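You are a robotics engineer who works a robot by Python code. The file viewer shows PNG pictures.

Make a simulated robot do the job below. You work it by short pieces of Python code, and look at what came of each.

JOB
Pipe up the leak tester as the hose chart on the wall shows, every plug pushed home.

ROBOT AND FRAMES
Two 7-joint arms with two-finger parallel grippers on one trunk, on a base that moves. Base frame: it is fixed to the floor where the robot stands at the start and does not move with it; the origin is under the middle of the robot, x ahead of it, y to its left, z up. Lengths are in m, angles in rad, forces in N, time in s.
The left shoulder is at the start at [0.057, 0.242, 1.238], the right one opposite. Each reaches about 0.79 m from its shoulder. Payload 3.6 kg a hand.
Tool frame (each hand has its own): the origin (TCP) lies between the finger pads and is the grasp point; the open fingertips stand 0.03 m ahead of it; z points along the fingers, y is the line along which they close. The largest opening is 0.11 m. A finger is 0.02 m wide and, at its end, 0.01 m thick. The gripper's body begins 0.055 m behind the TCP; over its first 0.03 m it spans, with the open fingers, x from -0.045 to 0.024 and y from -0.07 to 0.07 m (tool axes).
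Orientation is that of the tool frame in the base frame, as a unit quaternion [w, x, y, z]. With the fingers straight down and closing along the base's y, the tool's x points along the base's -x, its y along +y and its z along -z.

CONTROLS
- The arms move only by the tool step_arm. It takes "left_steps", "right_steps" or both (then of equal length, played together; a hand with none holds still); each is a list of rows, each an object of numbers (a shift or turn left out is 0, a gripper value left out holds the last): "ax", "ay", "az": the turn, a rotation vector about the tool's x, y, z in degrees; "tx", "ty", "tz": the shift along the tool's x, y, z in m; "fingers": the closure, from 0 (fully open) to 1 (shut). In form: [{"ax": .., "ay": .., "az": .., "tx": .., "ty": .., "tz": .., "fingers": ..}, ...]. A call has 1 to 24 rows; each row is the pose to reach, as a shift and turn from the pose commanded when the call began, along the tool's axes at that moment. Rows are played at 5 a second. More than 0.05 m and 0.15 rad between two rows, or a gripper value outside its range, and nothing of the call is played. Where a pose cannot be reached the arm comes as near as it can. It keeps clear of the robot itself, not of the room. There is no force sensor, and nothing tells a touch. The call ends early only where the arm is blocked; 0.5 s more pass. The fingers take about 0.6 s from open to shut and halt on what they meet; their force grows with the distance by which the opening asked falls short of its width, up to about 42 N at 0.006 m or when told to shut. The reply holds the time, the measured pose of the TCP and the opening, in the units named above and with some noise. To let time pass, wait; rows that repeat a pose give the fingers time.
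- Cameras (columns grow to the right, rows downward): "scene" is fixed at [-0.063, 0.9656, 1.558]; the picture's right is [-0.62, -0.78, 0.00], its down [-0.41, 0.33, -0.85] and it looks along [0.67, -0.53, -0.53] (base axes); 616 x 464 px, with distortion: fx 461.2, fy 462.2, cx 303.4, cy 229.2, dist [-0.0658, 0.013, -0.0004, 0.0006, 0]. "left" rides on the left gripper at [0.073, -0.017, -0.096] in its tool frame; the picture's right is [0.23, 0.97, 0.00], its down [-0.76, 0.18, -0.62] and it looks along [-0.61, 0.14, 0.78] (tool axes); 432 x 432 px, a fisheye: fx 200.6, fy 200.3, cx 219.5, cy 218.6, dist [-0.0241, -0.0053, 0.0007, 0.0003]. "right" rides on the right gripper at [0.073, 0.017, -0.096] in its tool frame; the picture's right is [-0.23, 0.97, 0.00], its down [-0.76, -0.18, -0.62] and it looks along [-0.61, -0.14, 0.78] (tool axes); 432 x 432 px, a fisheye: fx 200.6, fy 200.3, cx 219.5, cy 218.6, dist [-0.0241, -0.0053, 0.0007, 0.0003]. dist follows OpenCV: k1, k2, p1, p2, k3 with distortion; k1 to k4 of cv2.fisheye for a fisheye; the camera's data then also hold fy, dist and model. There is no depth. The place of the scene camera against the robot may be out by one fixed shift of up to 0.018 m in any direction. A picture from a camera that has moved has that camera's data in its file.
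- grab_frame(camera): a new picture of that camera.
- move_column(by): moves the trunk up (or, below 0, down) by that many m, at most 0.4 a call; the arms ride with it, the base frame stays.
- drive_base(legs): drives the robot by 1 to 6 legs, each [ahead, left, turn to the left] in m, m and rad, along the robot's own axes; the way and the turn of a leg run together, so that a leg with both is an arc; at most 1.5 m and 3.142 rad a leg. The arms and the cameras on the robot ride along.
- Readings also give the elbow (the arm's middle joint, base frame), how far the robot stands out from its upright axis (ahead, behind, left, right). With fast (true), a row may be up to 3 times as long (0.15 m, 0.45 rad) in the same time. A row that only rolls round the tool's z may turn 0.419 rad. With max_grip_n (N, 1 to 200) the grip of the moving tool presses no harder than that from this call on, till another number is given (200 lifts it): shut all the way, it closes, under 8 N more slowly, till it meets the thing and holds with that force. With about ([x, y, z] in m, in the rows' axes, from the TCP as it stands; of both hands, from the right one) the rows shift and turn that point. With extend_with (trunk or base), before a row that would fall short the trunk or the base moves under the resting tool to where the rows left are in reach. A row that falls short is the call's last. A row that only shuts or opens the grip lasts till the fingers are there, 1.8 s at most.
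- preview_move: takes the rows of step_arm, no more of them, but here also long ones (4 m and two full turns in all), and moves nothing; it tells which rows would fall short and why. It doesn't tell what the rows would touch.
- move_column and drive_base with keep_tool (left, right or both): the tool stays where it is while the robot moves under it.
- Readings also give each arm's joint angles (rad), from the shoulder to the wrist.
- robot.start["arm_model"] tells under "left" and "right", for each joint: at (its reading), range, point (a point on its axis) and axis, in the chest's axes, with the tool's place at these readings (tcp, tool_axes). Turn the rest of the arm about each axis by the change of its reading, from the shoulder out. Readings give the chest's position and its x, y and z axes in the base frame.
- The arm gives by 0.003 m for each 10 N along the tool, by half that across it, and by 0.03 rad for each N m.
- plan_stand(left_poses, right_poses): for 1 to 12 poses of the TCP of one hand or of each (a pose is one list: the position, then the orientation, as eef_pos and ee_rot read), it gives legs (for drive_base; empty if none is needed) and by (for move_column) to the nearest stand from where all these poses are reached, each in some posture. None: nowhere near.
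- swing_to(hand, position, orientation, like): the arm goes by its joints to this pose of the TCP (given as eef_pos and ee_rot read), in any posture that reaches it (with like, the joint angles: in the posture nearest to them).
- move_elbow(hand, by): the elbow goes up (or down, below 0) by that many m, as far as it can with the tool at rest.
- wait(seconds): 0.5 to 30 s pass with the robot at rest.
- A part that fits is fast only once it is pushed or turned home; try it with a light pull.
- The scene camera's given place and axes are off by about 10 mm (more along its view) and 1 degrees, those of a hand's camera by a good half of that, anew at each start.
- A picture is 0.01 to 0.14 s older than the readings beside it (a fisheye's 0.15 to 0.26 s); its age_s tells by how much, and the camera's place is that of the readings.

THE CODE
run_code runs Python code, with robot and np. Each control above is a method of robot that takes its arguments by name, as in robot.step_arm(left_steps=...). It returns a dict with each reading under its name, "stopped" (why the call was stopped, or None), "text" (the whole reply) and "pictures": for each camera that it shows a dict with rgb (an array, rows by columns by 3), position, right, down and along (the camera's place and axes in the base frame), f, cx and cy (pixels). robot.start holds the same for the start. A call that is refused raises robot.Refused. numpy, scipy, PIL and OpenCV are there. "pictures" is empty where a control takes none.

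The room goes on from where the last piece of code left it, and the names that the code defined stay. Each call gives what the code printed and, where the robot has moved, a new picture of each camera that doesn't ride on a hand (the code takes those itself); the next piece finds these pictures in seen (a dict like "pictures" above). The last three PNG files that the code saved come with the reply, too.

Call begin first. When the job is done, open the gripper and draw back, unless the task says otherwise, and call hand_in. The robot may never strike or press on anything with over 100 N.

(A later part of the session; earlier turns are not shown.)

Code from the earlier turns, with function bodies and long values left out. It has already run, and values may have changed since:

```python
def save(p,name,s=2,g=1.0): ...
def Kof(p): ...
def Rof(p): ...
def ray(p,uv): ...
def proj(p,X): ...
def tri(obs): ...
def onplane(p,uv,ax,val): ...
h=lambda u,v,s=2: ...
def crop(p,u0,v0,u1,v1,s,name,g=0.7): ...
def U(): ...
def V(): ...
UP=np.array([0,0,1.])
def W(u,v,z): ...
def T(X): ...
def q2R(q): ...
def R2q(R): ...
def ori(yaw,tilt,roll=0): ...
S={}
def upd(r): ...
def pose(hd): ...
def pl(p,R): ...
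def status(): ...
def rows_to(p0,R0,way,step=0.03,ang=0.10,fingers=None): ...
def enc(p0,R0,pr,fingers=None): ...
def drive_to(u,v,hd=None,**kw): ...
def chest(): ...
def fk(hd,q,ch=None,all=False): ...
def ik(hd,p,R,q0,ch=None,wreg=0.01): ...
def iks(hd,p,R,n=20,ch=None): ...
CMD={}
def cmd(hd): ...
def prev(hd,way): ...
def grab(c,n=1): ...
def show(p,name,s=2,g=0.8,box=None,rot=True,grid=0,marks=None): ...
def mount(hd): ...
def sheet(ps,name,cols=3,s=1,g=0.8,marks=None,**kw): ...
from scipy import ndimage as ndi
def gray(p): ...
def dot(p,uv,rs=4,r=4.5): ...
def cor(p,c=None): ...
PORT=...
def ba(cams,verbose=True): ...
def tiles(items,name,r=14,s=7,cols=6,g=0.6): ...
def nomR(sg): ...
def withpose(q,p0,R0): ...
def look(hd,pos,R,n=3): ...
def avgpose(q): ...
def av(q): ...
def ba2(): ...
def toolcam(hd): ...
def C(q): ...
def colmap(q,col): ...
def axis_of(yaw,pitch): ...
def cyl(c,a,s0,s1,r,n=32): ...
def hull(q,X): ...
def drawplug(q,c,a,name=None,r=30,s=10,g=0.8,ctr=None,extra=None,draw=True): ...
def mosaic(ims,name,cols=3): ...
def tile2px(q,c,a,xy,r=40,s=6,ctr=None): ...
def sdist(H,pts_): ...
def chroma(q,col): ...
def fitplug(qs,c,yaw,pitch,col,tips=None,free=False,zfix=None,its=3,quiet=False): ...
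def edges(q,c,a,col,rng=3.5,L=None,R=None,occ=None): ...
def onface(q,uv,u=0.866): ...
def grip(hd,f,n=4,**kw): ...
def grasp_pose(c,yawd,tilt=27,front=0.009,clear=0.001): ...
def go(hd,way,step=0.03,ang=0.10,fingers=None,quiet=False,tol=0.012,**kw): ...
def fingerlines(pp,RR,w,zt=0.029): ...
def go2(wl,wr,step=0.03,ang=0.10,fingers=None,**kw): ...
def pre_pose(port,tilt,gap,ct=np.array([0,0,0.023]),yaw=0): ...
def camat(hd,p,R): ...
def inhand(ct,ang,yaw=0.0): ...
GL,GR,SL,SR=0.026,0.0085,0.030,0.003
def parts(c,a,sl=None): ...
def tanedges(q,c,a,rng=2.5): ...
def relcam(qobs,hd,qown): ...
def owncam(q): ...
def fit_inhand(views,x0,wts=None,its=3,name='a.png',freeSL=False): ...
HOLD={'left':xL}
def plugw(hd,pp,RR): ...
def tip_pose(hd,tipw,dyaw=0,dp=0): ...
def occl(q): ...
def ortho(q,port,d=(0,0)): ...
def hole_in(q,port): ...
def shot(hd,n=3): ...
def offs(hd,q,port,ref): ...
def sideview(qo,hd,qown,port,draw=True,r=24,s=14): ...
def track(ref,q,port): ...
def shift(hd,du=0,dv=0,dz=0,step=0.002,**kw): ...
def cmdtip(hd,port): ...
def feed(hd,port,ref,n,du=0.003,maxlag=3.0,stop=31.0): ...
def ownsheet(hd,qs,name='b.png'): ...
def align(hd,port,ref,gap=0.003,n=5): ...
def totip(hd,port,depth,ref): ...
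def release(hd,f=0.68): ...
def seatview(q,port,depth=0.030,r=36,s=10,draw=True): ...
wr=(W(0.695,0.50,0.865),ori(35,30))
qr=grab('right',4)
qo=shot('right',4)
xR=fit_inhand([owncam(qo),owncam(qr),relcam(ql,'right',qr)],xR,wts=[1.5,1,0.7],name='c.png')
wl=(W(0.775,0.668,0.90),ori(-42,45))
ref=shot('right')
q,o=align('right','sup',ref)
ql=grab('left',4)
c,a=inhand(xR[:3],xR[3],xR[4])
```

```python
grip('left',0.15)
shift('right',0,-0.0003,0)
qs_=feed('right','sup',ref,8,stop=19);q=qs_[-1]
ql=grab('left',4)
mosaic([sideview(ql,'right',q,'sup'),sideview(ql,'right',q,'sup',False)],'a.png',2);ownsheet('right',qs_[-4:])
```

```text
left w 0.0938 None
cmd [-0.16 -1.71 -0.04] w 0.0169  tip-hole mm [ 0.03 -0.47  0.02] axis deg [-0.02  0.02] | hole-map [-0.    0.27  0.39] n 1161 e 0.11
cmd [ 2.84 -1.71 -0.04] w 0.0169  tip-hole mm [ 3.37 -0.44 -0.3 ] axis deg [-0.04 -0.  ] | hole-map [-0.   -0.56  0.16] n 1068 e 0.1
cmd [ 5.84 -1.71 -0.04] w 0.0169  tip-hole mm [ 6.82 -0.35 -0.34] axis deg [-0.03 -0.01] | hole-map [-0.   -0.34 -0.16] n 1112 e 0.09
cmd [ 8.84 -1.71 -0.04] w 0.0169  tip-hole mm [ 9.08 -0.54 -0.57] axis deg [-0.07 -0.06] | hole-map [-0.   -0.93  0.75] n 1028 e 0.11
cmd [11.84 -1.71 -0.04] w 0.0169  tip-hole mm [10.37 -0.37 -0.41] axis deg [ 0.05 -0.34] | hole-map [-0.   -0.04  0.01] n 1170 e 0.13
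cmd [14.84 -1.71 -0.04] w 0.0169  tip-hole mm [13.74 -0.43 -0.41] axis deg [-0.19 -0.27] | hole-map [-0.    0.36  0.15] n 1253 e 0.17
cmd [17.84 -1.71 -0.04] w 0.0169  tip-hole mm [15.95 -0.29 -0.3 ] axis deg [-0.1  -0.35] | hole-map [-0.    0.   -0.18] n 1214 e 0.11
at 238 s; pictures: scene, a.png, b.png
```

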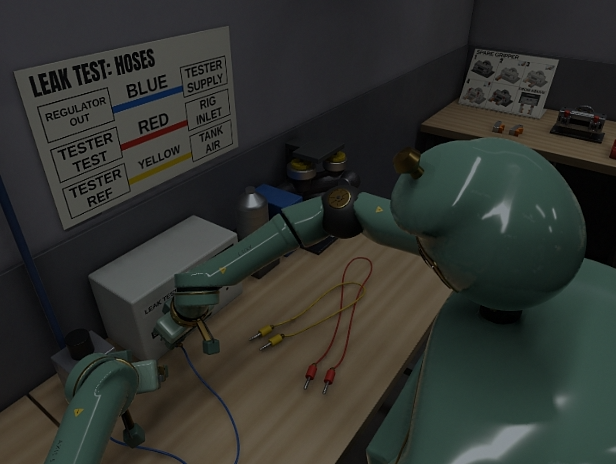

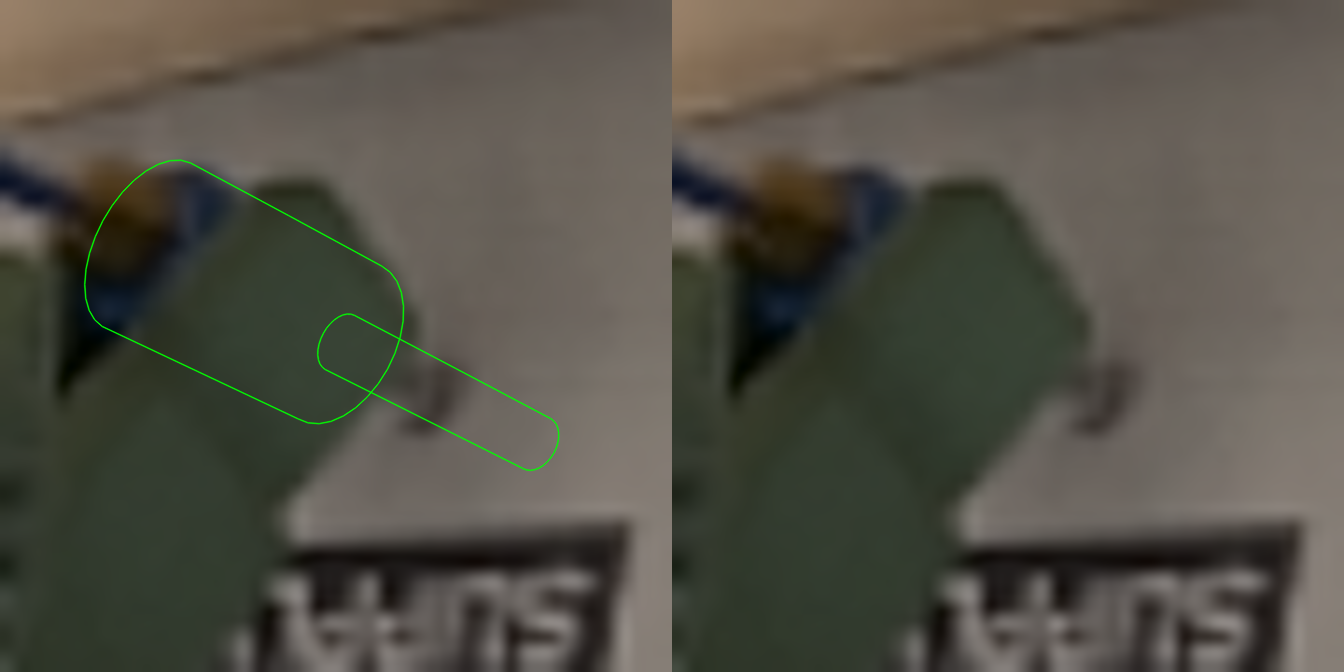

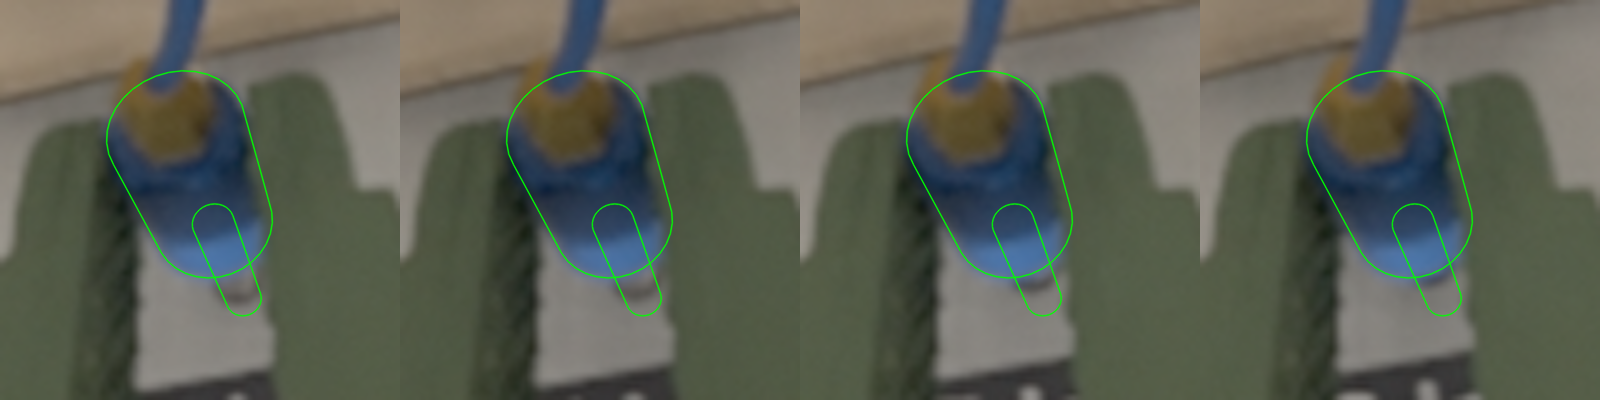

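```python
grip('right',1.0,n=2,max_grip_n=200)
qs_=feed('right','sup',ref,10,du=0.0025,maxlag=7.5,stop=38.5);q=qs_[-1]
ql=grab('left',4)
mosaic([sideview(ql,'right',q,'sup'),sideview(ql,'right',q,'sup',False)],'a.png',2);ownsheet('right',qs_[-8:])
```

```text
right w 0.0162 None
cmd [20.34 -1.71 -0.04] w 0.0162  tip-hole mm [17.66 -0.35 -0.49] axis deg [-0.33 -0.5 ] | hole-map [-0.   -0.22  0.13] n 1130 e 0.15
cmd [22.84 -1.71 -0.04] w 0.0162  tip-hole mm [18.06 -0.2  -0.23] axis deg [-0.25 -0.67] | hole-map [-0.    0.14  0.02] n 1197 e 0.15
cmd [25.34 -1.71 -0.04] w 0.0162  tip-hole mm [21.68 -0.3  -0.47] axis deg [-0.29 -0.61] | hole-map [-0.   -0.06  0.38] n 1136 e 0.19
cmd [27.84 -1.71 -0.04] w 0.0162  tip-hole mm [23.89 -0.21 -0.42] axis deg [-0.26 -0.55] | hole-map [-0.   -0.25 -0.34] n 1147 e 0.16
cmd [30.34 -1.71 -0.04] w 0.0162  tip-hole mm [25.69 -0.18 -0.18] axis deg [-0.32 -0.59] | hole-map [-0.    0.57  0.14] n 1107 e 0.15
cmd [32.84 -1.71 -0.04] w 0.0162  tip-hole mm [28.52 -0.18 -0.1 ] axis deg [-0.44 -0.57] | hole-map [-0.   -0.98 -0.06] n 986 e 0.18
cmd [35.34 -1.71 -0.04] w 0.0162  tip-hole mm [28.21 -0.12 -0.05] axis deg [-0.48 -0.8 ] | hole-map [-0.   -0.51 -0.38] n 1032 e 0.17
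cmd [37.84 -1.71 -0.04] w 0.0162  tip-hole mm [28.81 -0.22 -0.35] axis deg [-0.61 -1.12] | hole-map [-0.   -0.55 -0.11] n 999 e 0.15
at 248 s; pictures: scene, a.png, b.png
```

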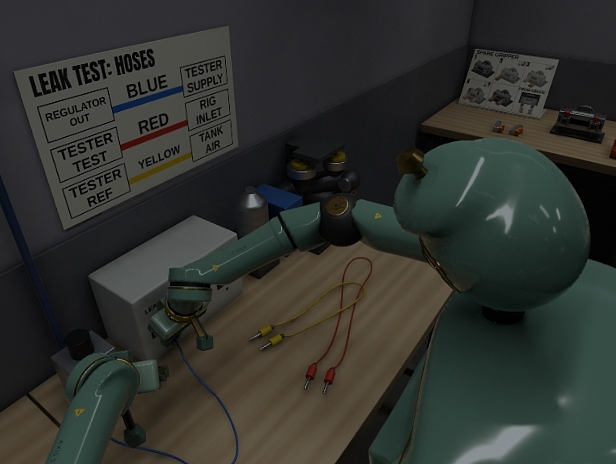

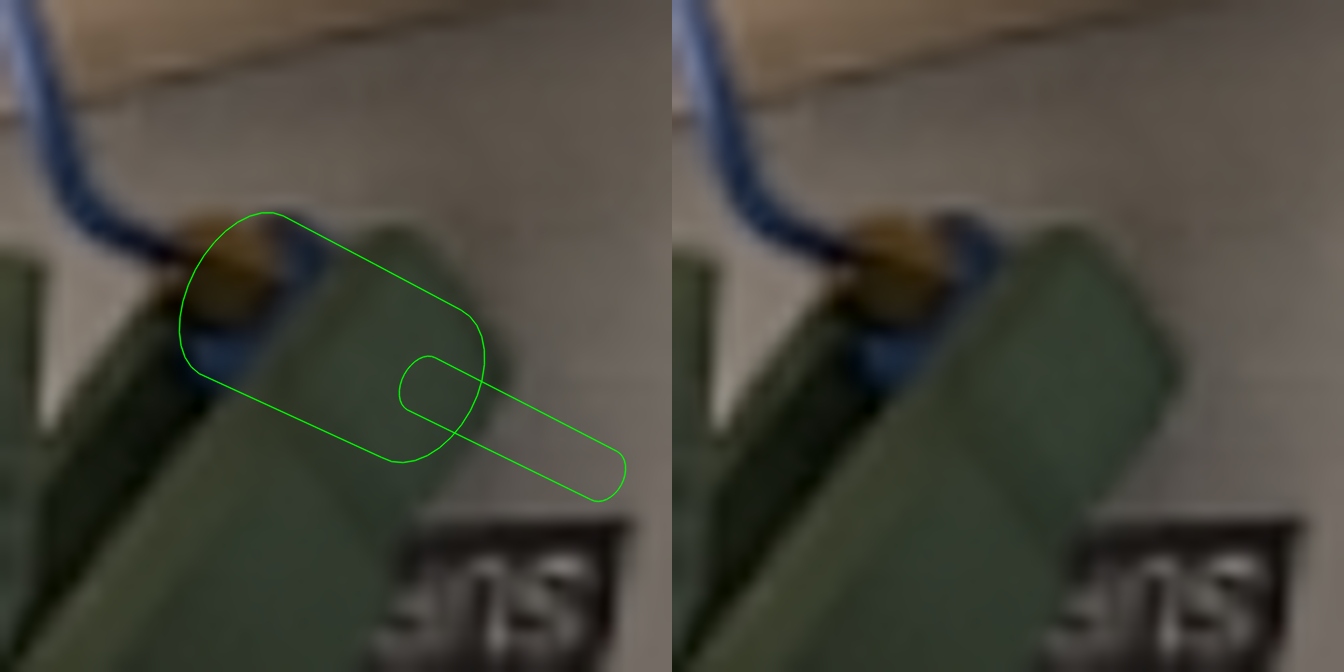

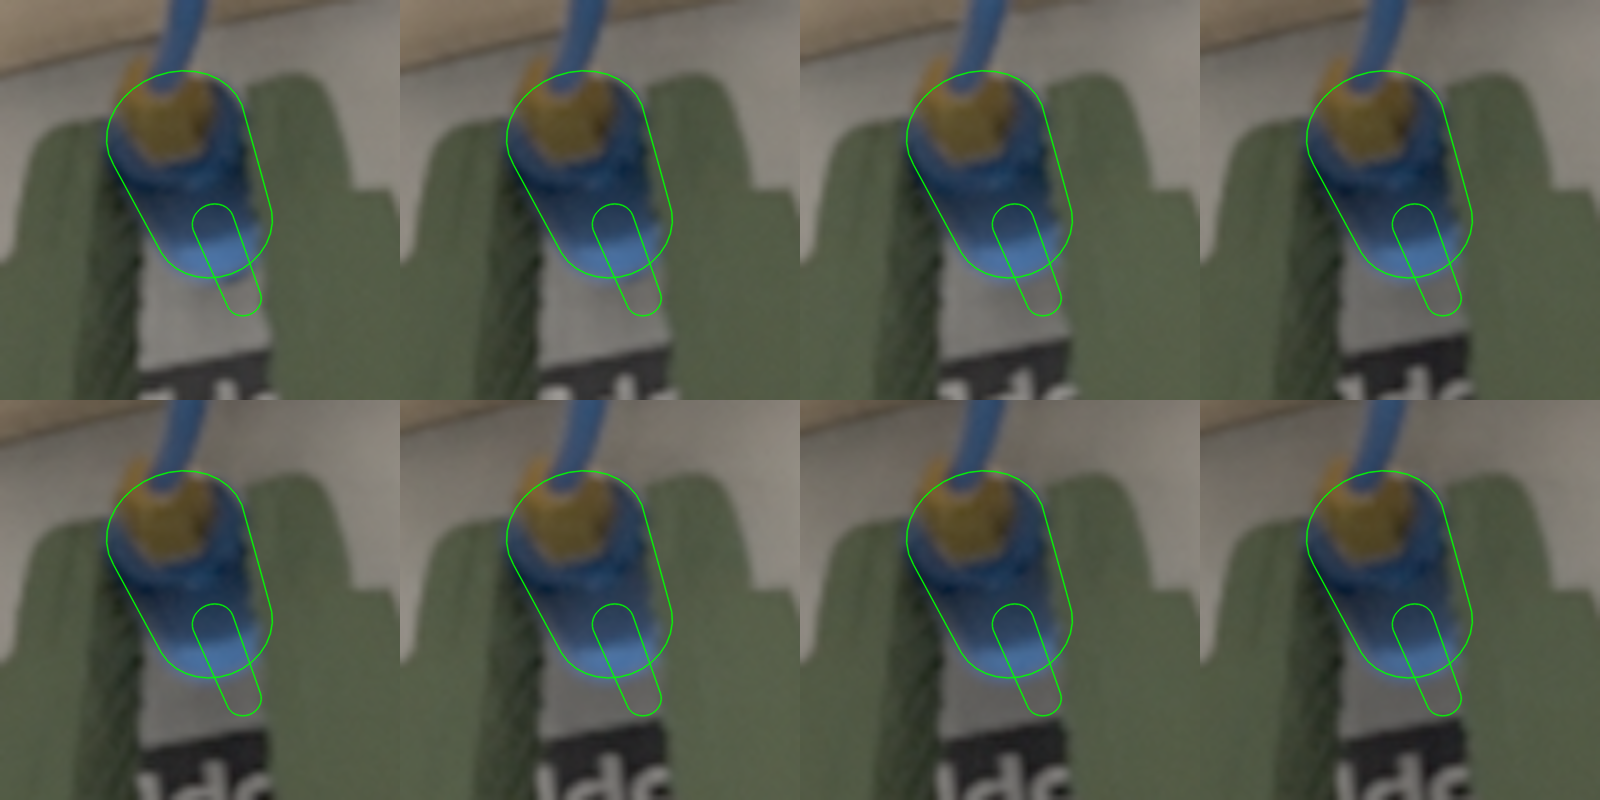

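```python
for d in(29,26.5,28.6):totip('right','sup',d,ref)
release('right')
go('right',(W(0.70,0.42,0.96),ori(20,30)),step=0.02)
wl=(W(0.785,0.59,0.895),ori(-65,35));prev('left',[wl])
go('left',wl,fingers=0.3,step=0.015);q=shot('left',4);status()
mosaic([seatview(q,'sup'),seatview(q,'sup',draw=False)],'a.png',2);show(q,'l.png',2,0.7)
```

```text
cmd [29.   -1.71 -0.04]  tip-hole mm [28.3  -0.04  0.04] axis deg [-0.22 -0.25] | hole-map [-0.   -0.19 -0.69] n 1069 e 0.19
cmd [26.5  -1.71 -0.04]  tip-hole mm [28.28 -0.03  0.18] axis deg [-0.19  0.07] | hole-map [-0.   -0.04 -0.28] n 1038 e 0.2
cmd [28.6  -1.71 -0.04]  tip-hole mm [28.27 -0.02  0.2 ] axis deg [-0.21  0.05] | hole-map [-0.   -0.11 -0.28] n 1024 e 0.19
right w 0.0353 None
right at [0.6997 0.4219 0.9598] err mm [-0.3  1.9 -0.2] deg [0.06 0.08 0.03] w 0.0353 q [2.241, 0.616, -2.178, 2.021, -2.15, 1.011, -2.206]
every row is in reach
left at [0.7835 0.5885 0.8953] err mm [-1.5 -1.5  0.3] deg [ 0.22  0.1  -0.34] w 0.0766 q [1.471, 0.398, -1.347, 1.309, 1.796, -1.196, -0.005]
left T [0.7835 0.5886 0.8954] z [ 0.2398 -0.5186 -0.8207] x [-0.3445  0.7449 -0.5713] w 0.0766 q [1.471, 0.4, -1.347, 1.311, 1.794, -1.192, -0.003] elb [0.5292 0.8863 1.0531]
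right T [0.7    0.4221 0.9596] z [ 0.4667  0.1741 -0.8671] x [-0.8151 -0.2957 -0.4981] w 0.0353 q [2.239, 0.613, -2.178, 2.018, -2.149, 1.011, -2.204] elb [0.5029 0.1481 1.2426]
base [0.1529 0.5431] 0.312 chest [0.2283 0.5446 1.1364] [-0.25, 0.513] [0.682, 0.322, 0.41, 0.476] t 259.2
at 259 s; pictures: scene, a.png, l.png
```

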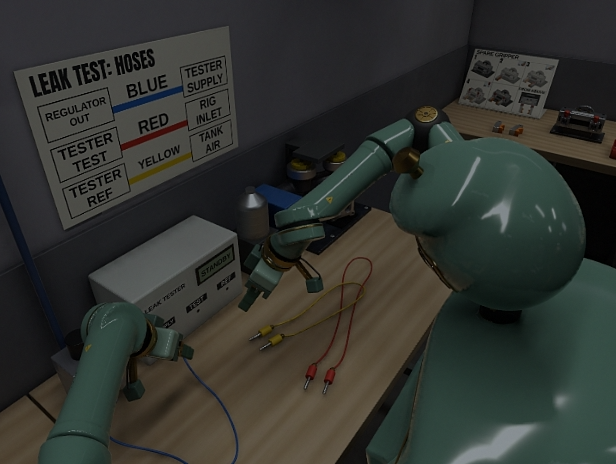

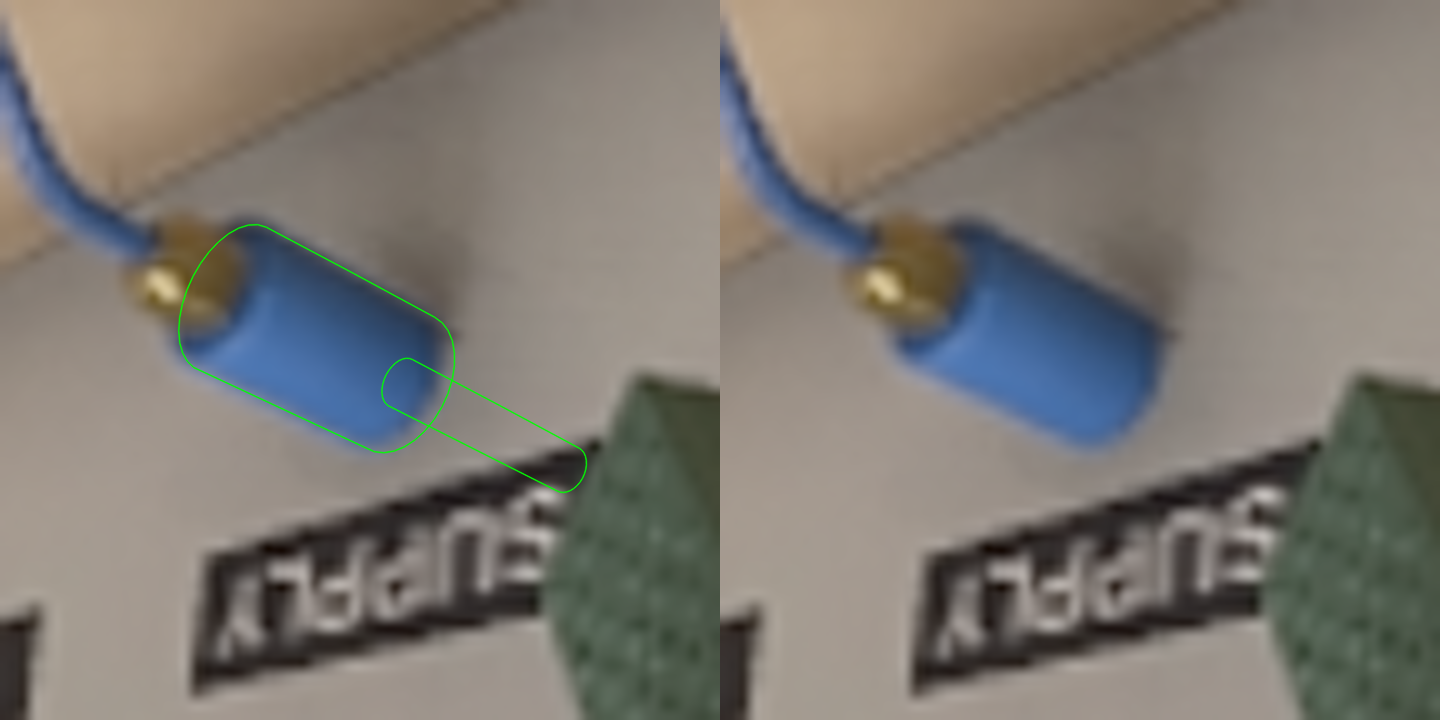

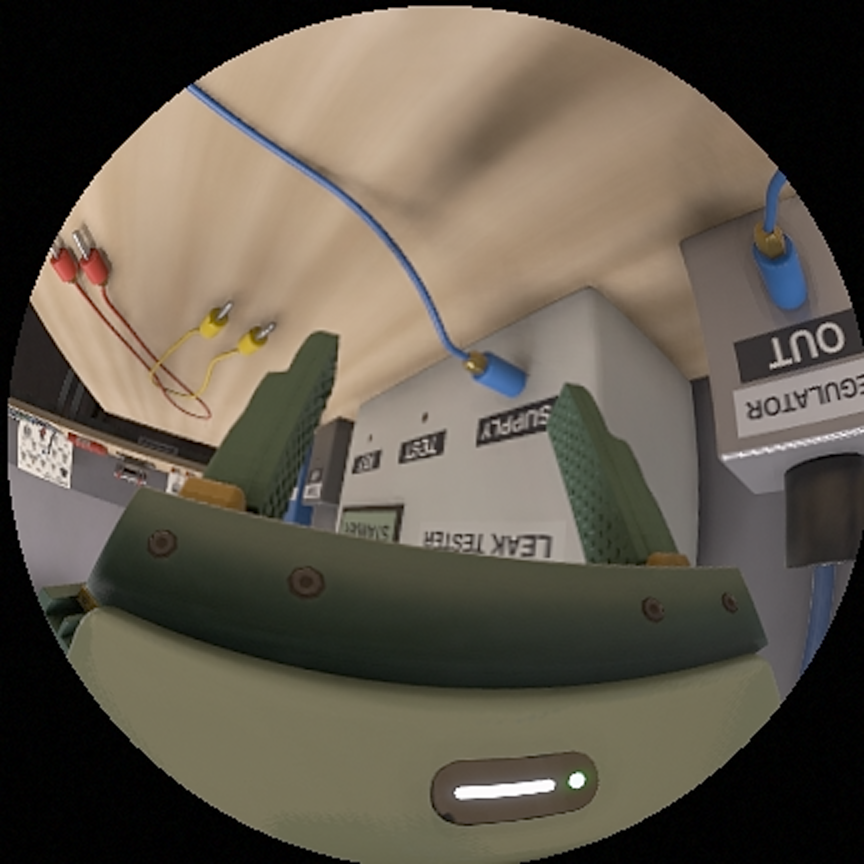

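```python
go('left',[(W(0.72,0.64,0.97),ori(-45,30)),(W(0.66,0.72,1.0),ori(-20,30))],step=0.025)
go('right',(W(0.66,0.40,1.0),ori(10,30)))
drive_to(0.155,0.33);CMD.clear();status()
for hd in('left','right'):
    for nm,(pw,Rw) in{'y2':(W(0.731,0.353,0.812),ori(85,23)),'tank':(W(0.84,0.177,0.852),ori(0,24)),'ref':(W(0.84,0.337,0.852),ori(0,24)),'r1':(W(0.54,0.38,0.812),ori(115,23))}.items():
        print(hd,nm)
        for o in iks(hd,pw,Rw,14)[:5]:print('   ',round(o[0],2),np.round(o[1],2),np.round(o[2],2))
```

```text
left at [0.6583 0.7193 1.0017] err mm [-1.7 -0.7  1.7] deg [ 0.08 -0.04 -0.09] w 0.0766 q [1.813, 0.897, -1.51, 2.176, 1.693, -1.571, 1.415]
right at [0.6605 0.4023 1.0008] err mm [0.5 2.3 0.8] deg [ 0.07  0.23 -0.09] w 0.0353 q [2.384, 0.675, -2.166, 2.19, -2.157, 1.194, -2.047]
left T [0.6645 0.4959 1.0011] z [ 0.4657 -0.1792 -0.8666] x [-0.8065  0.3173 -0.4989] w 0.0766 q [1.813, 0.899, -1.51, 2.176, 1.693, -1.571, 1.412] elb [0.4636 0.8006 1.1433]
right T [0.6574 0.179  1.0004] z [ 0.4933  0.0754 -0.8666] x [-0.857  -0.1286 -0.4991] w 0.0353 q [2.386, 0.675, -2.168, 2.196, -2.166, 1.197, -2.044] elb [ 0.47   -0.0867  1.2697]
base [0.1569 0.331 ] 0.287 chest [0.2287 0.3306 1.1373] [-0.251, 0.513] [0.545, 0.322, 0.53, 0.493] t 265.2
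left y2
    0.19 [ 1.67 -0.21 -2.06  0.77 -2.12  1.8  -1.21] [0.55 0.48 1.09]
    0.17 [ 1.71 -0.23 -2.17  0.77 -1.96  1.73 -1.18] [0.54 0.48 1.1 ]
    0.01 [ 1.29 -0.2  -1.13  0.77  2.85  2.34 -1.7 ] [0.52 0.48 1.01]
    0.01 [ 1.08 -0.39 -0.46  0.77  0.7  -2.44  2.94] [0.48 0.44 0.98]
    0.01 [ 1.08 -0.39 -0.46  0.77  0.7  -2.43  2.94] [0.48 0.44 0.98]
left tank
left ref
    0.36 [ 1.54 -0.04 -1.53  0.8  -2.5   1.4  -2.61] [0.55 0.53 1.07]
    0.35 [ 1.68 -0.05 -1.87  0.8  -2.13  1.23 -2.49] [0.56 0.53 1.1 ]
    0.32 [ 1.74 -0.08 -2.03  0.8  -1.94  1.14 -2.45] [0.56 0.52 1.11]
    0.32 [ 1.75 -0.08 -2.06  0.8   1.84 -1.13  1.31] [0.56 0.52 1.12]
    0.26 [ 1.28 -0.14 -0.84  0.8   0.9  -1.65  1.19] [0.53 0.51 1.01]
left r1
    0.57 [ 1.5   0.17 -1.75  1.7   2.22 -2.18 -1.92] [0.55 0.6  1.05]
    0.51 [ 1.71  0.1  -1.99  1.7  -2.08  1.84 -0.12] [0.56 0.58 1.1 ]
    0.48 [ 1.76  0.08 -2.04  1.7  -2.    1.76 -0.09] [0.56 0.57 1.12]
right y2
    0.53 [ 1.72  0.13 -2.03  1.16 -1.39  0.91  2.27] [0.56 0.07 1.11]
    0.4 [ 1.04 -0.   -0.74  1.16  1.41 -1.84 -0.18] [0.49 0.11 0.94]
    0.37 [ 1.02 -0.03 -0.68  1.16  1.37 -1.89 -0.19] [0.49 0.12 0.94]
    0.3 [ 0.97 -0.1  -0.55  1.16  1.28 -1.97 -0.22] [0.48 0.13 0.93]
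    0.14 [ 1.11  0.06 -0.89  1.16 -2.72  1.74  1.9 ] [0.51 0.09 0.96]
right tank
    0.75 [ 1.36  0.35 -1.19  1.16  1.31 -1.56  1.21] [0.53 0.01 1.02]
    0.63 [ 1.17  0.23 -0.78  1.16  1.08 -1.76  1.11] [0.51 0.04 0.98]
    0.49 [ 1.82  0.32 -2.07  1.16  1.73 -1.02  1.24] [0.55 0.01 1.14]
    0.46 [ 1.69  0.37 -1.82  1.16 -2.2   1.19 -2.54] [0.55 0.   1.1 ]
    0.45 [ 1.84  0.31 -2.11  1.16 -1.92  1.   -2.44] [0.55 0.02 1.14]
right ref
    0.3 [ 1.54 -0.1  -1.51  0.72 -2.51  1.39 -2.63] [0.55 0.15 1.07]
    0.29 [ 1.67 -0.11 -1.86  0.72 -2.12  1.23 -2.52] [0.55 0.15 1.09]
    0.27 [ 1.72 -0.13 -2.    0.72  1.82 -1.16  1.29] [0.55 0.16 1.11]
    0.27 [ 1.72 -0.13 -2.    0.72 -1.95  1.16 -2.49] [0.55 0.16 1.11]
    0.19 [ 1.29 -0.21 -0.77  0.72  0.82 -1.63  1.15] [0.52 0.17 1.01]
right r1
    0.67 [ 1.16  0.27 -1.36  1.79  1.72 -1.65 -0.1 ] [0.5  0.03 0.96]
    0.65 [ 1.07  0.25 -1.27  1.79  1.71 -1.76 -0.09] [0.49 0.04 0.94]
    0.49 [ 0.76  0.09 -0.91  1.79  1.67 -2.23 -0.03] [0.43 0.08 0.88]
    0.29 [ 1.04  0.24 -1.23  1.79 -2.57  1.81  1.93] [0.48 0.04 0.93]
    0.2 [ 0.97  0.21 -1.16  1.79 -2.67  1.9   1.85] [0.47 0.05 0.92]
at 265 s; pictures: scene
```

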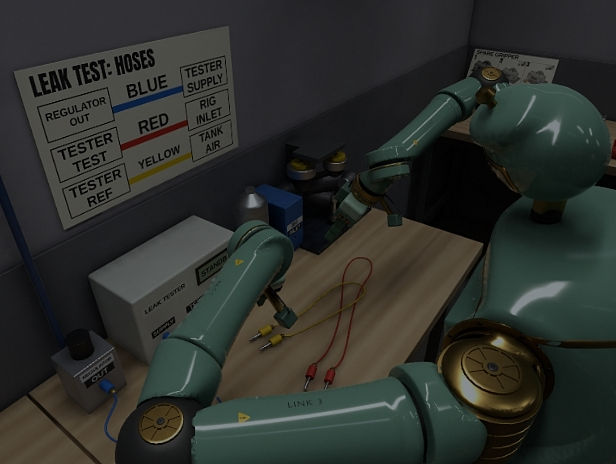

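```python
go2((W(0.66,0.62,1.02),ori(-20,30)),(W(0.66,0.08,1.12),ori(10,45)))
pw,Rw=W(0.66,0.10,1.10),ori(20,45)
qq,e,mg=ik('right',pw,Rw,np.array([2.0,0.7,-1.6,2.1,1.7,-1.3,1.2]));print(qq,e,mg,S['right_joint angles'])
q0=np.array(S['right_joint angles'])
for t in np.linspace(0,1,6):print(T(fk('right',q0+(qq-q0)*t)[0]))
try:
    r=upd(robot.swing_to(hand='right',position=[float(v) for v in pw],orientation=R2q(Rw),like=[float(v) for v in qq]));print(r['stopped'])
except robot.Refused as ex:print('refused',ex)
CMD.clear();status()
```

```text
go2 ok 0.0766 0.0353 267.5
[ 2.0942  1.1829 -1.5517  2.2713  1.7075 -1.3835  1.2262] 7.516880665269135e-05 0.24199015226672582 [2.621, 1.127, -2.072, 2.269, -2.145, 1.304, -2.475]
[0.6585 0.08   1.121 ]
[0.6038 0.1931 1.14  ]
[0.597  0.2363 1.229 ]
[0.6563 0.1988 1.2735]
[0.7029 0.1368 1.2097]
[0.66 0.1  1.1 ]
None
left T [0.6604 0.6212 1.0199] z [ 0.47   -0.1726 -0.8656] x [-0.8128  0.2976 -0.5007] w 0.0766 q [1.862, 1.26, -1.47, 2.161, 1.854, -1.504, 1.025] elb [0.3726 0.8644 1.1408]
right T [0.66   0.0999 1.1   ] z [ 0.6638  0.2471 -0.7059] x [-0.6636 -0.2407 -0.7083] w 0.0353 q [2.145, 1.185, -1.58, 2.276, 1.728, -1.379, 1.229] elb [ 0.3817 -0.1915  1.176 ]
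base [0.1568 0.3315] 0.287 chest [0.2316 0.3327 1.1315] [-0.251, 0.513] [0.54, 0.322, 0.597, 0.583] t 272.2
at 272 s; pictures: scene
```

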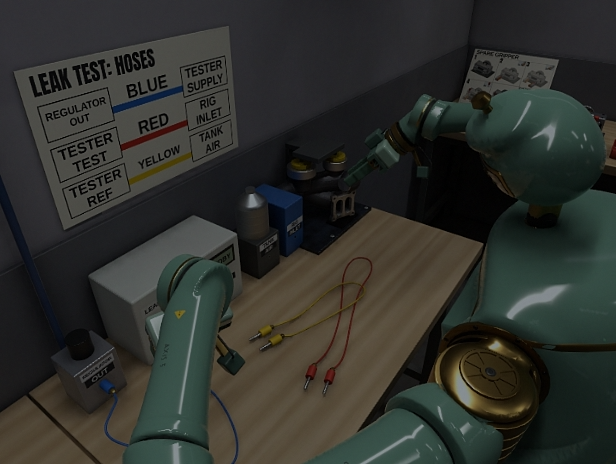

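```python
way=[(W(0.70,0.24,0.98),ori(55,30)),(W(0.715,0.355,0.87),ori(85,23))]
prev('right',way+[(W(0.731,0.353,0.812),ori(85,23))])
go('right',way,fingers=0.745);qa=shot('right',4);status()
YY=[]
for c in(W(0.693,0.375,0.7906),W(0.731,0.363,0.7906)):
    YY.append(fitplug([C(qa)],c,np.radians(88),0,'y',zfix=0.7906,its=4))
mosaic([drawplug(C(qa),x[:3],axis_of(x[3],0),r=40,s=8) for x in YY],'a.png',2);show(qa,'r.png',2,0.7)
```

```text
every row is in reach
right at [0.7168 0.3529 0.8671] err mm [ 1.8 -2.1 -2.9] deg [-0.44  0.13 -0.07] w 0.0285 q [1.625, 0.257, -1.62, 1.354, 1.963, -1.286, -0.063]
left T [0.6607 0.6215 1.0196] z [ 0.4694 -0.1744 -0.8656] x [-0.813   0.2971 -0.5008] w 0.0766 q [1.861, 1.26, -1.47, 2.159, 1.852, -1.503, 1.023] elb [0.3726 0.8644 1.1408]
right T [0.7173 0.3527 0.8676] z [ 0.0342  0.3806 -0.9241] x [-0.0848 -0.9202 -0.3821] w 0.0285 q [1.625, 0.257, -1.618, 1.353, 1.965, -1.286, -0.065] elb [0.5507 0.0375 1.08  ]
base [0.1568 0.3315] 0.287 chest [0.2317 0.3329 1.132 ] [-0.244, 0.519] [0.615, 0.322, 0.597, 0.357] t 276.0
c [0.6931 0.3705 0.7906] yaw 76.3 pitch -0.0 L,R,SL [0.026  0.0082 0.03  ] n [77] res 0.2462947079367748
c [0.7298 0.3611 0.7906] yaw 76.1 pitch -0.0 L,R,SL [0.026  0.0082 0.03  ] n [75] res 0.21232981944726836
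at 276 s; pictures: scene, a.png, r.png
```

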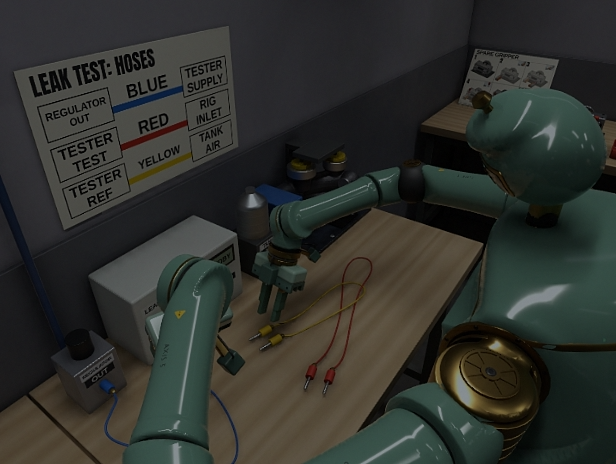

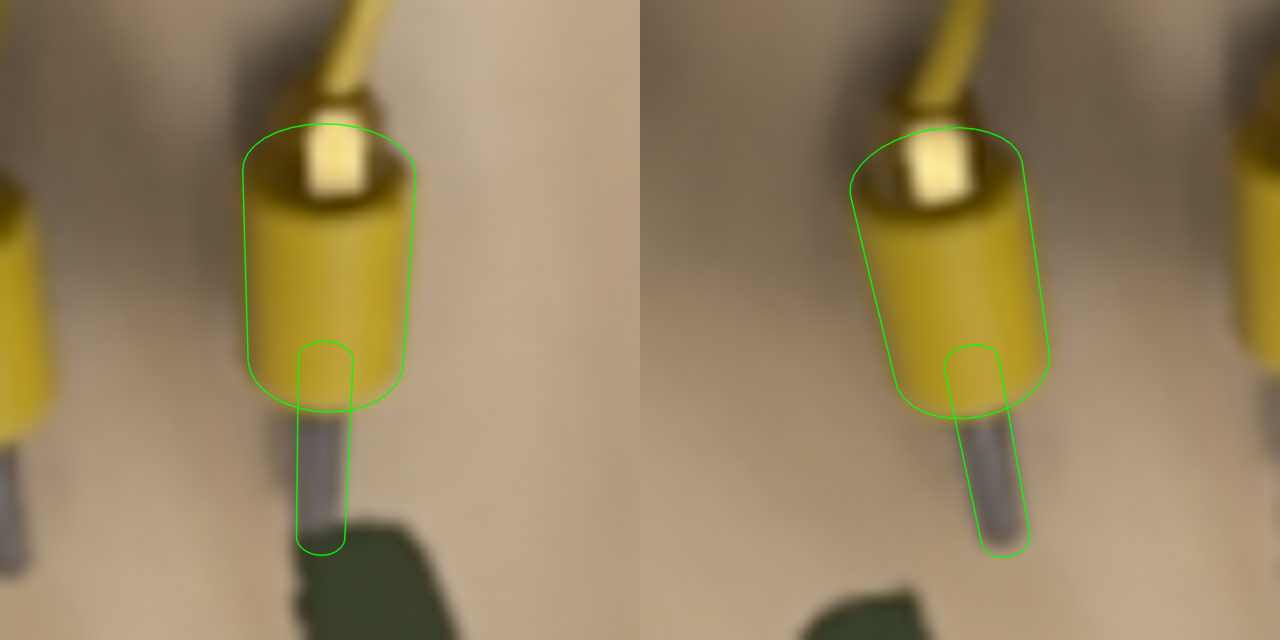

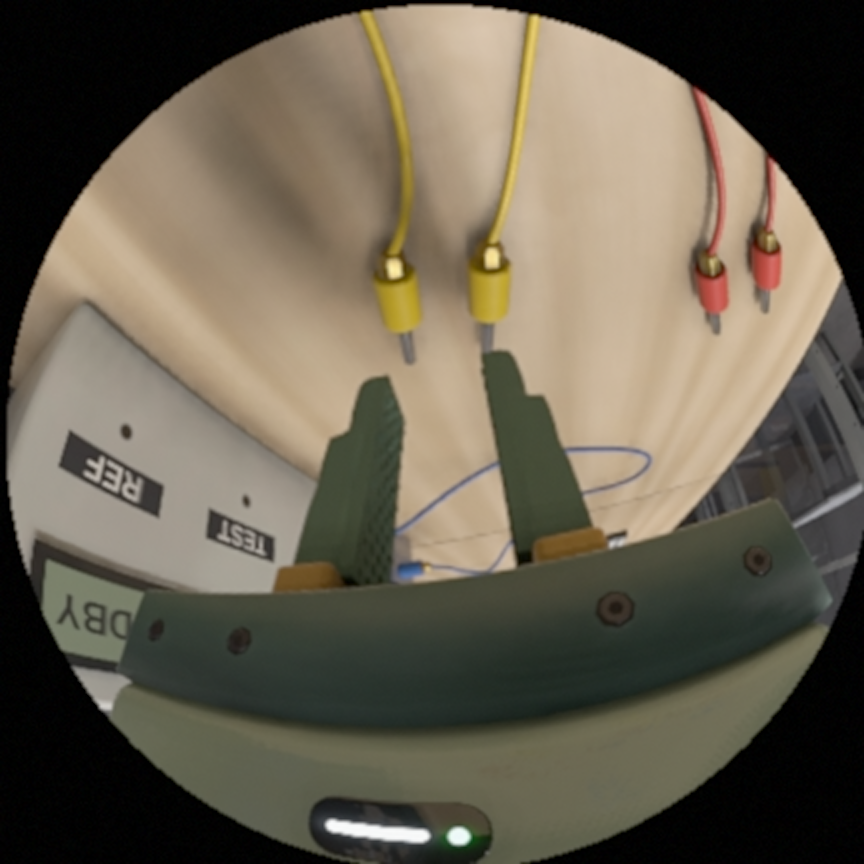

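```python
def grasp_pose(c,yawd,tilt=24,front=0.008,clear=0.0):
    a=np.radians(tilt);f=axis_of(np.radians(yawd),0)
    p=np.array(c,float)+f*(front-(0.028*np.sin(a)+0.01*np.cos(a)));p[2]=0.782+clear+0.028*np.cos(a)+0.01*np.sin(a)
    return p,ori(yawd,tilt)
def resync(hd,q): CMD[hd]=avgpose(q)
def approach(hd,x,col,tilt=24):
    gp,gR=grasp_pose(x[:3],np.degrees(x[3]),tilt)
    go(hd,(gp+0.03*UP,gR),step=0.015,quiet=True);q=shot(hd);resync(hd,q)
    x=fitplug([C(q)],x[:3],x[3],0,col,zfix=0.7906)
    gp,gR=grasp_pose(x[:3],np.degrees(x[3]),tilt)
    go(hd,[(gp+0.02*UP,gR),(gp+0.004*UP,gR)],step=0.008);q=shot(hd)
    x=fitplug([C(q)],x[:3],x[3],0,col,zfix=0.7906)
    gp,gR=grasp_pose(x[:3],np.degrees(x[3]),tilt);pp,RR=avgpose(q)
    go(hd,(cmd(hd)[0]+(gp-pp)-0.0003*UP,cmd(hd)[1]),step=0.003);q=shot(hd);pp,RR=avgpose(q)
    x=fitplug([C(q)],x[:3],x[3],0,col,zfix=0.7906);print('tcp',T(pp),'want',T(gp),'plug in tool',RR.T@(x[:3]-pp))
    show(q,'r.png',6,0.6,box=(150,130,290,260),grid=10)
    return x
resync('right',qa)
x=approach('right',YY[1],'y')
```

```text
c [0.7299 0.3605 0.7906] yaw 75.7 pitch -0.0 L,R,SL [0.026  0.0082 0.03  ] n [74] res 0.2000653476815808
right at [0.7257 0.3489 0.8154] err mm [-1.1  0.5 -0.2] deg [-0.03 -0.11  0.55] w 0.0285 q [1.529, 0.253, -1.648, 1.311, 1.799, -1.143, 0.021]
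c [0.7298 0.3606 0.7906] yaw 76.2 pitch -0.0 L,R,SL [0.026  0.0084 0.03  ] n [85] res 0.30652934363257195
right at [0.7261 0.3477 0.8121] err mm [-0.9 -0.1  1.5] deg [-0.16 -0.29  0.34] w 0.0282 q [1.52, 0.251, -1.649, 1.304, 1.794, -1.136, 0.012]
c [0.7293 0.3595 0.7906] yaw 75.6 pitch -0.0 L,R,SL [0.026  0.0084 0.03  ] n [79] res 0.2921212371545334
tcp [0.7266 0.3475 0.8119] want [0.7268 0.3484 0.8116] plug in tool [-0.0027  0.0004  0.0245]
at 281 s; pictures: scene, r.png
```

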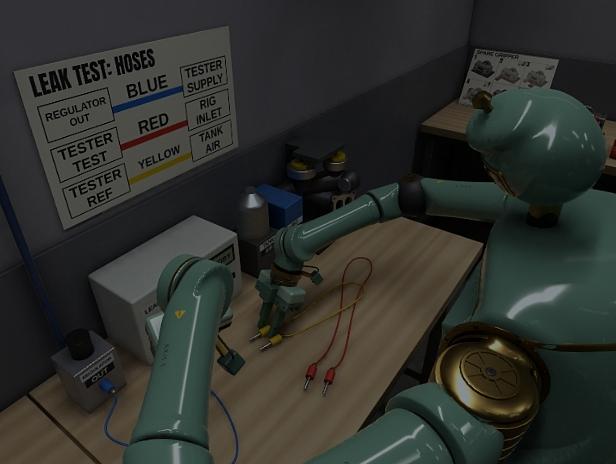

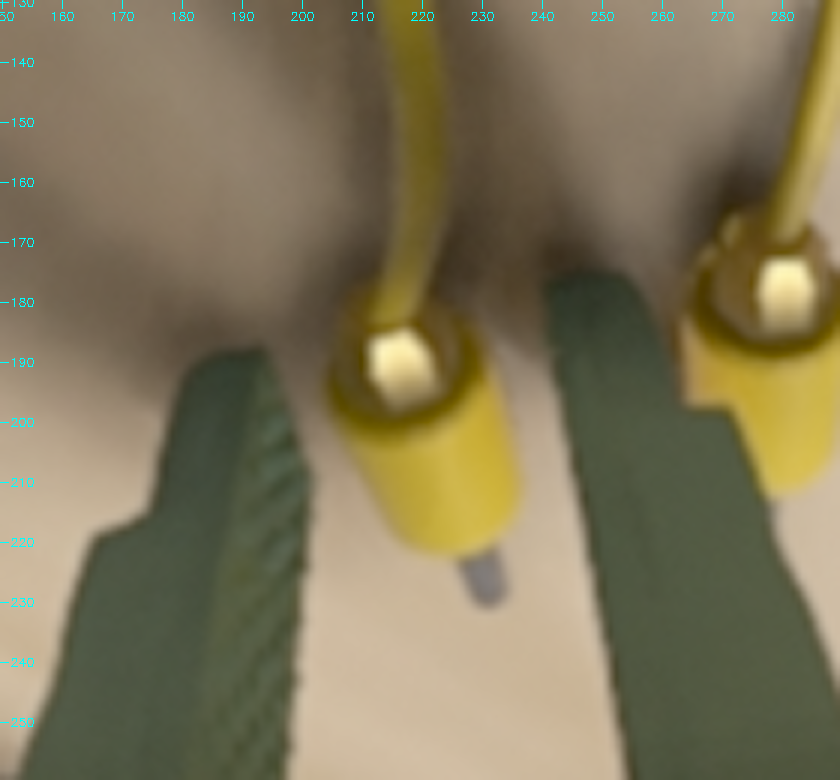

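```python
COL='y'
def tanedges(q,c,a,rng=2.5):
    im=q['rgb'].astype(float);m=im[...,0]-im[...,2];lum=im.mean(2);gn=im[...,0]-im[...,1];ch=chroma(q,COL)
    Hs=[hull(q,X) for X in parts(c,a)];out=[[],[]]
    for j in(0,1):
        H=Hs[j];Hc=np.vstack([H,H[:1]]);d=np.r_[0,np.cumsum(np.linalg.norm(np.diff(Hc,axis=0),axis=1))]
        at_=lambda s:np.array([np.interp(s%d[-1],d,Hc[:,0]),np.interp(s%d[-1],d,Hc[:,1])])
        for s in np.arange(0,d[-1],0.8):
            p0=at_(s)
            if any(sdist(Hs[k],p0[None])[0]<(1.5 if j==0 else 2.5) for k in range(3) if k!=j):continue
            t=at_(s+1)-at_(s-1);n=np.array([t[1],-t[0]])/np.linalg.norm(t)
            ts=np.arange(-rng-2.5,rng+2.51,0.1);xy=p0+ts[:,None]*n
            sm=lambda z:ndi.map_coordinates(z,[xy[:,1],xy[:,0]],order=1)
            v=sm(m) if j else -sm(ch)
            gq=np.gradient(ndi.gaussian_filter1d(v,5));gq[:25]=0;gq[-25:]=0;i=np.argmax(gq)
            if not 25<i<len(ts)-26:continue
            vo,vi=sm(m)[i+22],sm(m)[i-20];lo=sm(lum)[i+22];g_in=sm(gn)[i-20]
            if vo<0.24*lo or vo>0.55*lo or lo<85 or sm(gn)[i+22]<10 or v[i+22]-v[i-20]<(14 if j else 25):continue
            if j==1 and (g_in<-1 or vi<-8):continue
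            w=np.clip(gq-0.5*gq[i],0,None)*(abs(np.arange(len(ts))-i)<15);out[j].append((w[:,None]*xy).sum(0)/w.sum())
    return [np.array(o).reshape(-1,2) for o in out]
def close_lift(hd,dz=0.05):
    grip(hd,1.0,max_grip_n=30);p,R=cmd(hd)
    go(hd,(p+0.012*UP,R),step=0.006,quiet=True);qo=shot(hd,4)
    go(hd,(p+dz*UP,R),step=0.012,quiet=True);return qo
qo=close_lift('right',0.06)
wr=(W(0.715,0.27,0.87),ori(35,25));wl=(W(0.745,0.395,0.92),ori(-38,50))
prev('left',[wl]);prev('right',[wr])
go('right',wr,step=0.015,ang=0.07);go('left',wl,step=0.02,fingers=0.15);upd(robot.wait(seconds=0.6))
ql=grab('left',4);qr=grab('right',4)
xR=fit_inhand([owncam(qo),owncam(qr),relcam(ql,'right',qr)],[-0.003,0,0.0248,np.radians(25),0],wts=[1.3,1,0.8]);print(S['right_width'])
```

```text
right w 0.0163 None
every row is in reach
every row is in reach
right at [0.7153 0.2706 0.8699] err mm [ 0.3  0.6 -0.1] deg [0.05 0.08 0.11] w 0.0163 q [1.74, 0.496, -1.799, 1.752, 1.51, -1.178, 1.1]
left at [0.7461 0.3938 0.921 ] err mm [ 1.1 -1.2  1. ] deg [-0.03  0.19  0.03] w 0.0937 q [1.484, 0.668, -1.48, 1.89, 1.028, -0.993, 1.042]
c [-0.0042  0.0011  0.0247] ang 25.28 yaw -0.69 SL 0.03 tip [-0.0431  0.0006  0.0431] n [(21, 15), (15, 0), (20, 59)] res 0.27
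0.0163
at 291 s; pictures: scene, a.png
```

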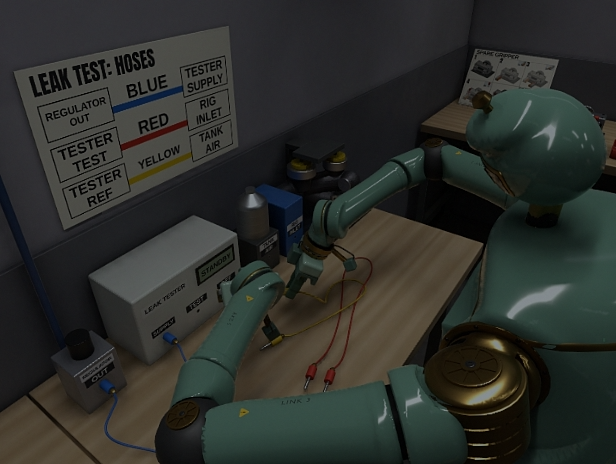

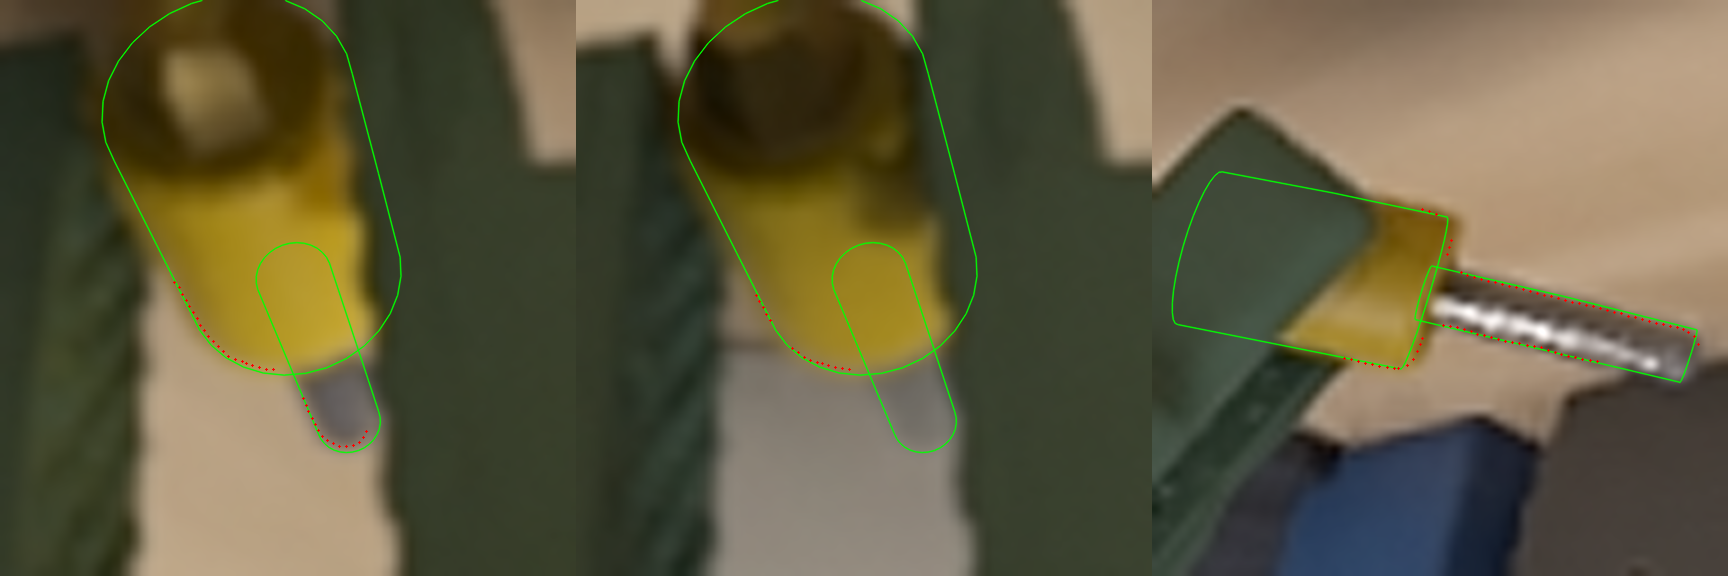

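```python
HOLD['right']=xR
def to_port(hd,port,wobs):
    ob='left' if hd=='right' else 'right';sg=1 if hd=='right' else -1
    r=prev(hd,[tip_pose(hd,PORT[port]+0.055*U())]);assert 'every row' in r['text']
    r=prev(ob,[wobs]);assert 'every row' in r['text']
    go(hd,tip_pose(hd,PORT[port]-0.05*U()+sg*0.009*V()+0.005*UP),step=0.015,ang=0.07,quiet=True)
    go(ob,wobs,step=0.02,quiet=True)
    go(hd,tip_pose(hd,PORT[port]-0.013*U()+sg*0.010*V()),step=0.01);ref=shot(hd,6);print(T(hole_in(ref,port)[0]-PORT[port]),hole_in(ref,port)[1])
    q,o=align(hd,port,ref)
    qo=grab(ob,4);x=HOLD[hd];c,a=inhand(x[:3],x[3],x[4])
    mosaic([sideview(qo,hd,q,port),sideview(qo,hd,q,port,False)],'a.png',2)
    mosaic([drawplug(owncam(z),c,a,r=30,s=9,g=0.6,ctr=(222,222),draw=d) for z,d in((ref,0),(q,0),(q,1))],'b.png',3)
    return ref
ref=to_port('right','tank',(W(0.775,0.317,0.90),ori(-46,45)))
```

```text
every row is in reach
every row is in reach
right at [0.7954 0.1882 0.8503] err mm [-0.5  2.4 -0.2] deg [-0.2   0.05  0.39] w 0.0163 q [1.724, 0.476, -1.829, 1.464, 1.487, -1.257, 1.485]
[ 0.      0.0008 -0.0003] 0.6699347353154459
  tip-hole mm [-5.5   0.62  0.76] axis deg [ 0.43 -0.02] | hole-map [0.   1.22 0.01] n 1055 e 0.18
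cmd [-3.25 -0.5  -0.61]  tip-hole mm [-3.45 -0.27 -0.29] axis deg [ 0.41 -0.01] | hole-map [0.   0.66 0.14] n 891 e 0.11
at 299 s; pictures: scene, a.png, b.png
```

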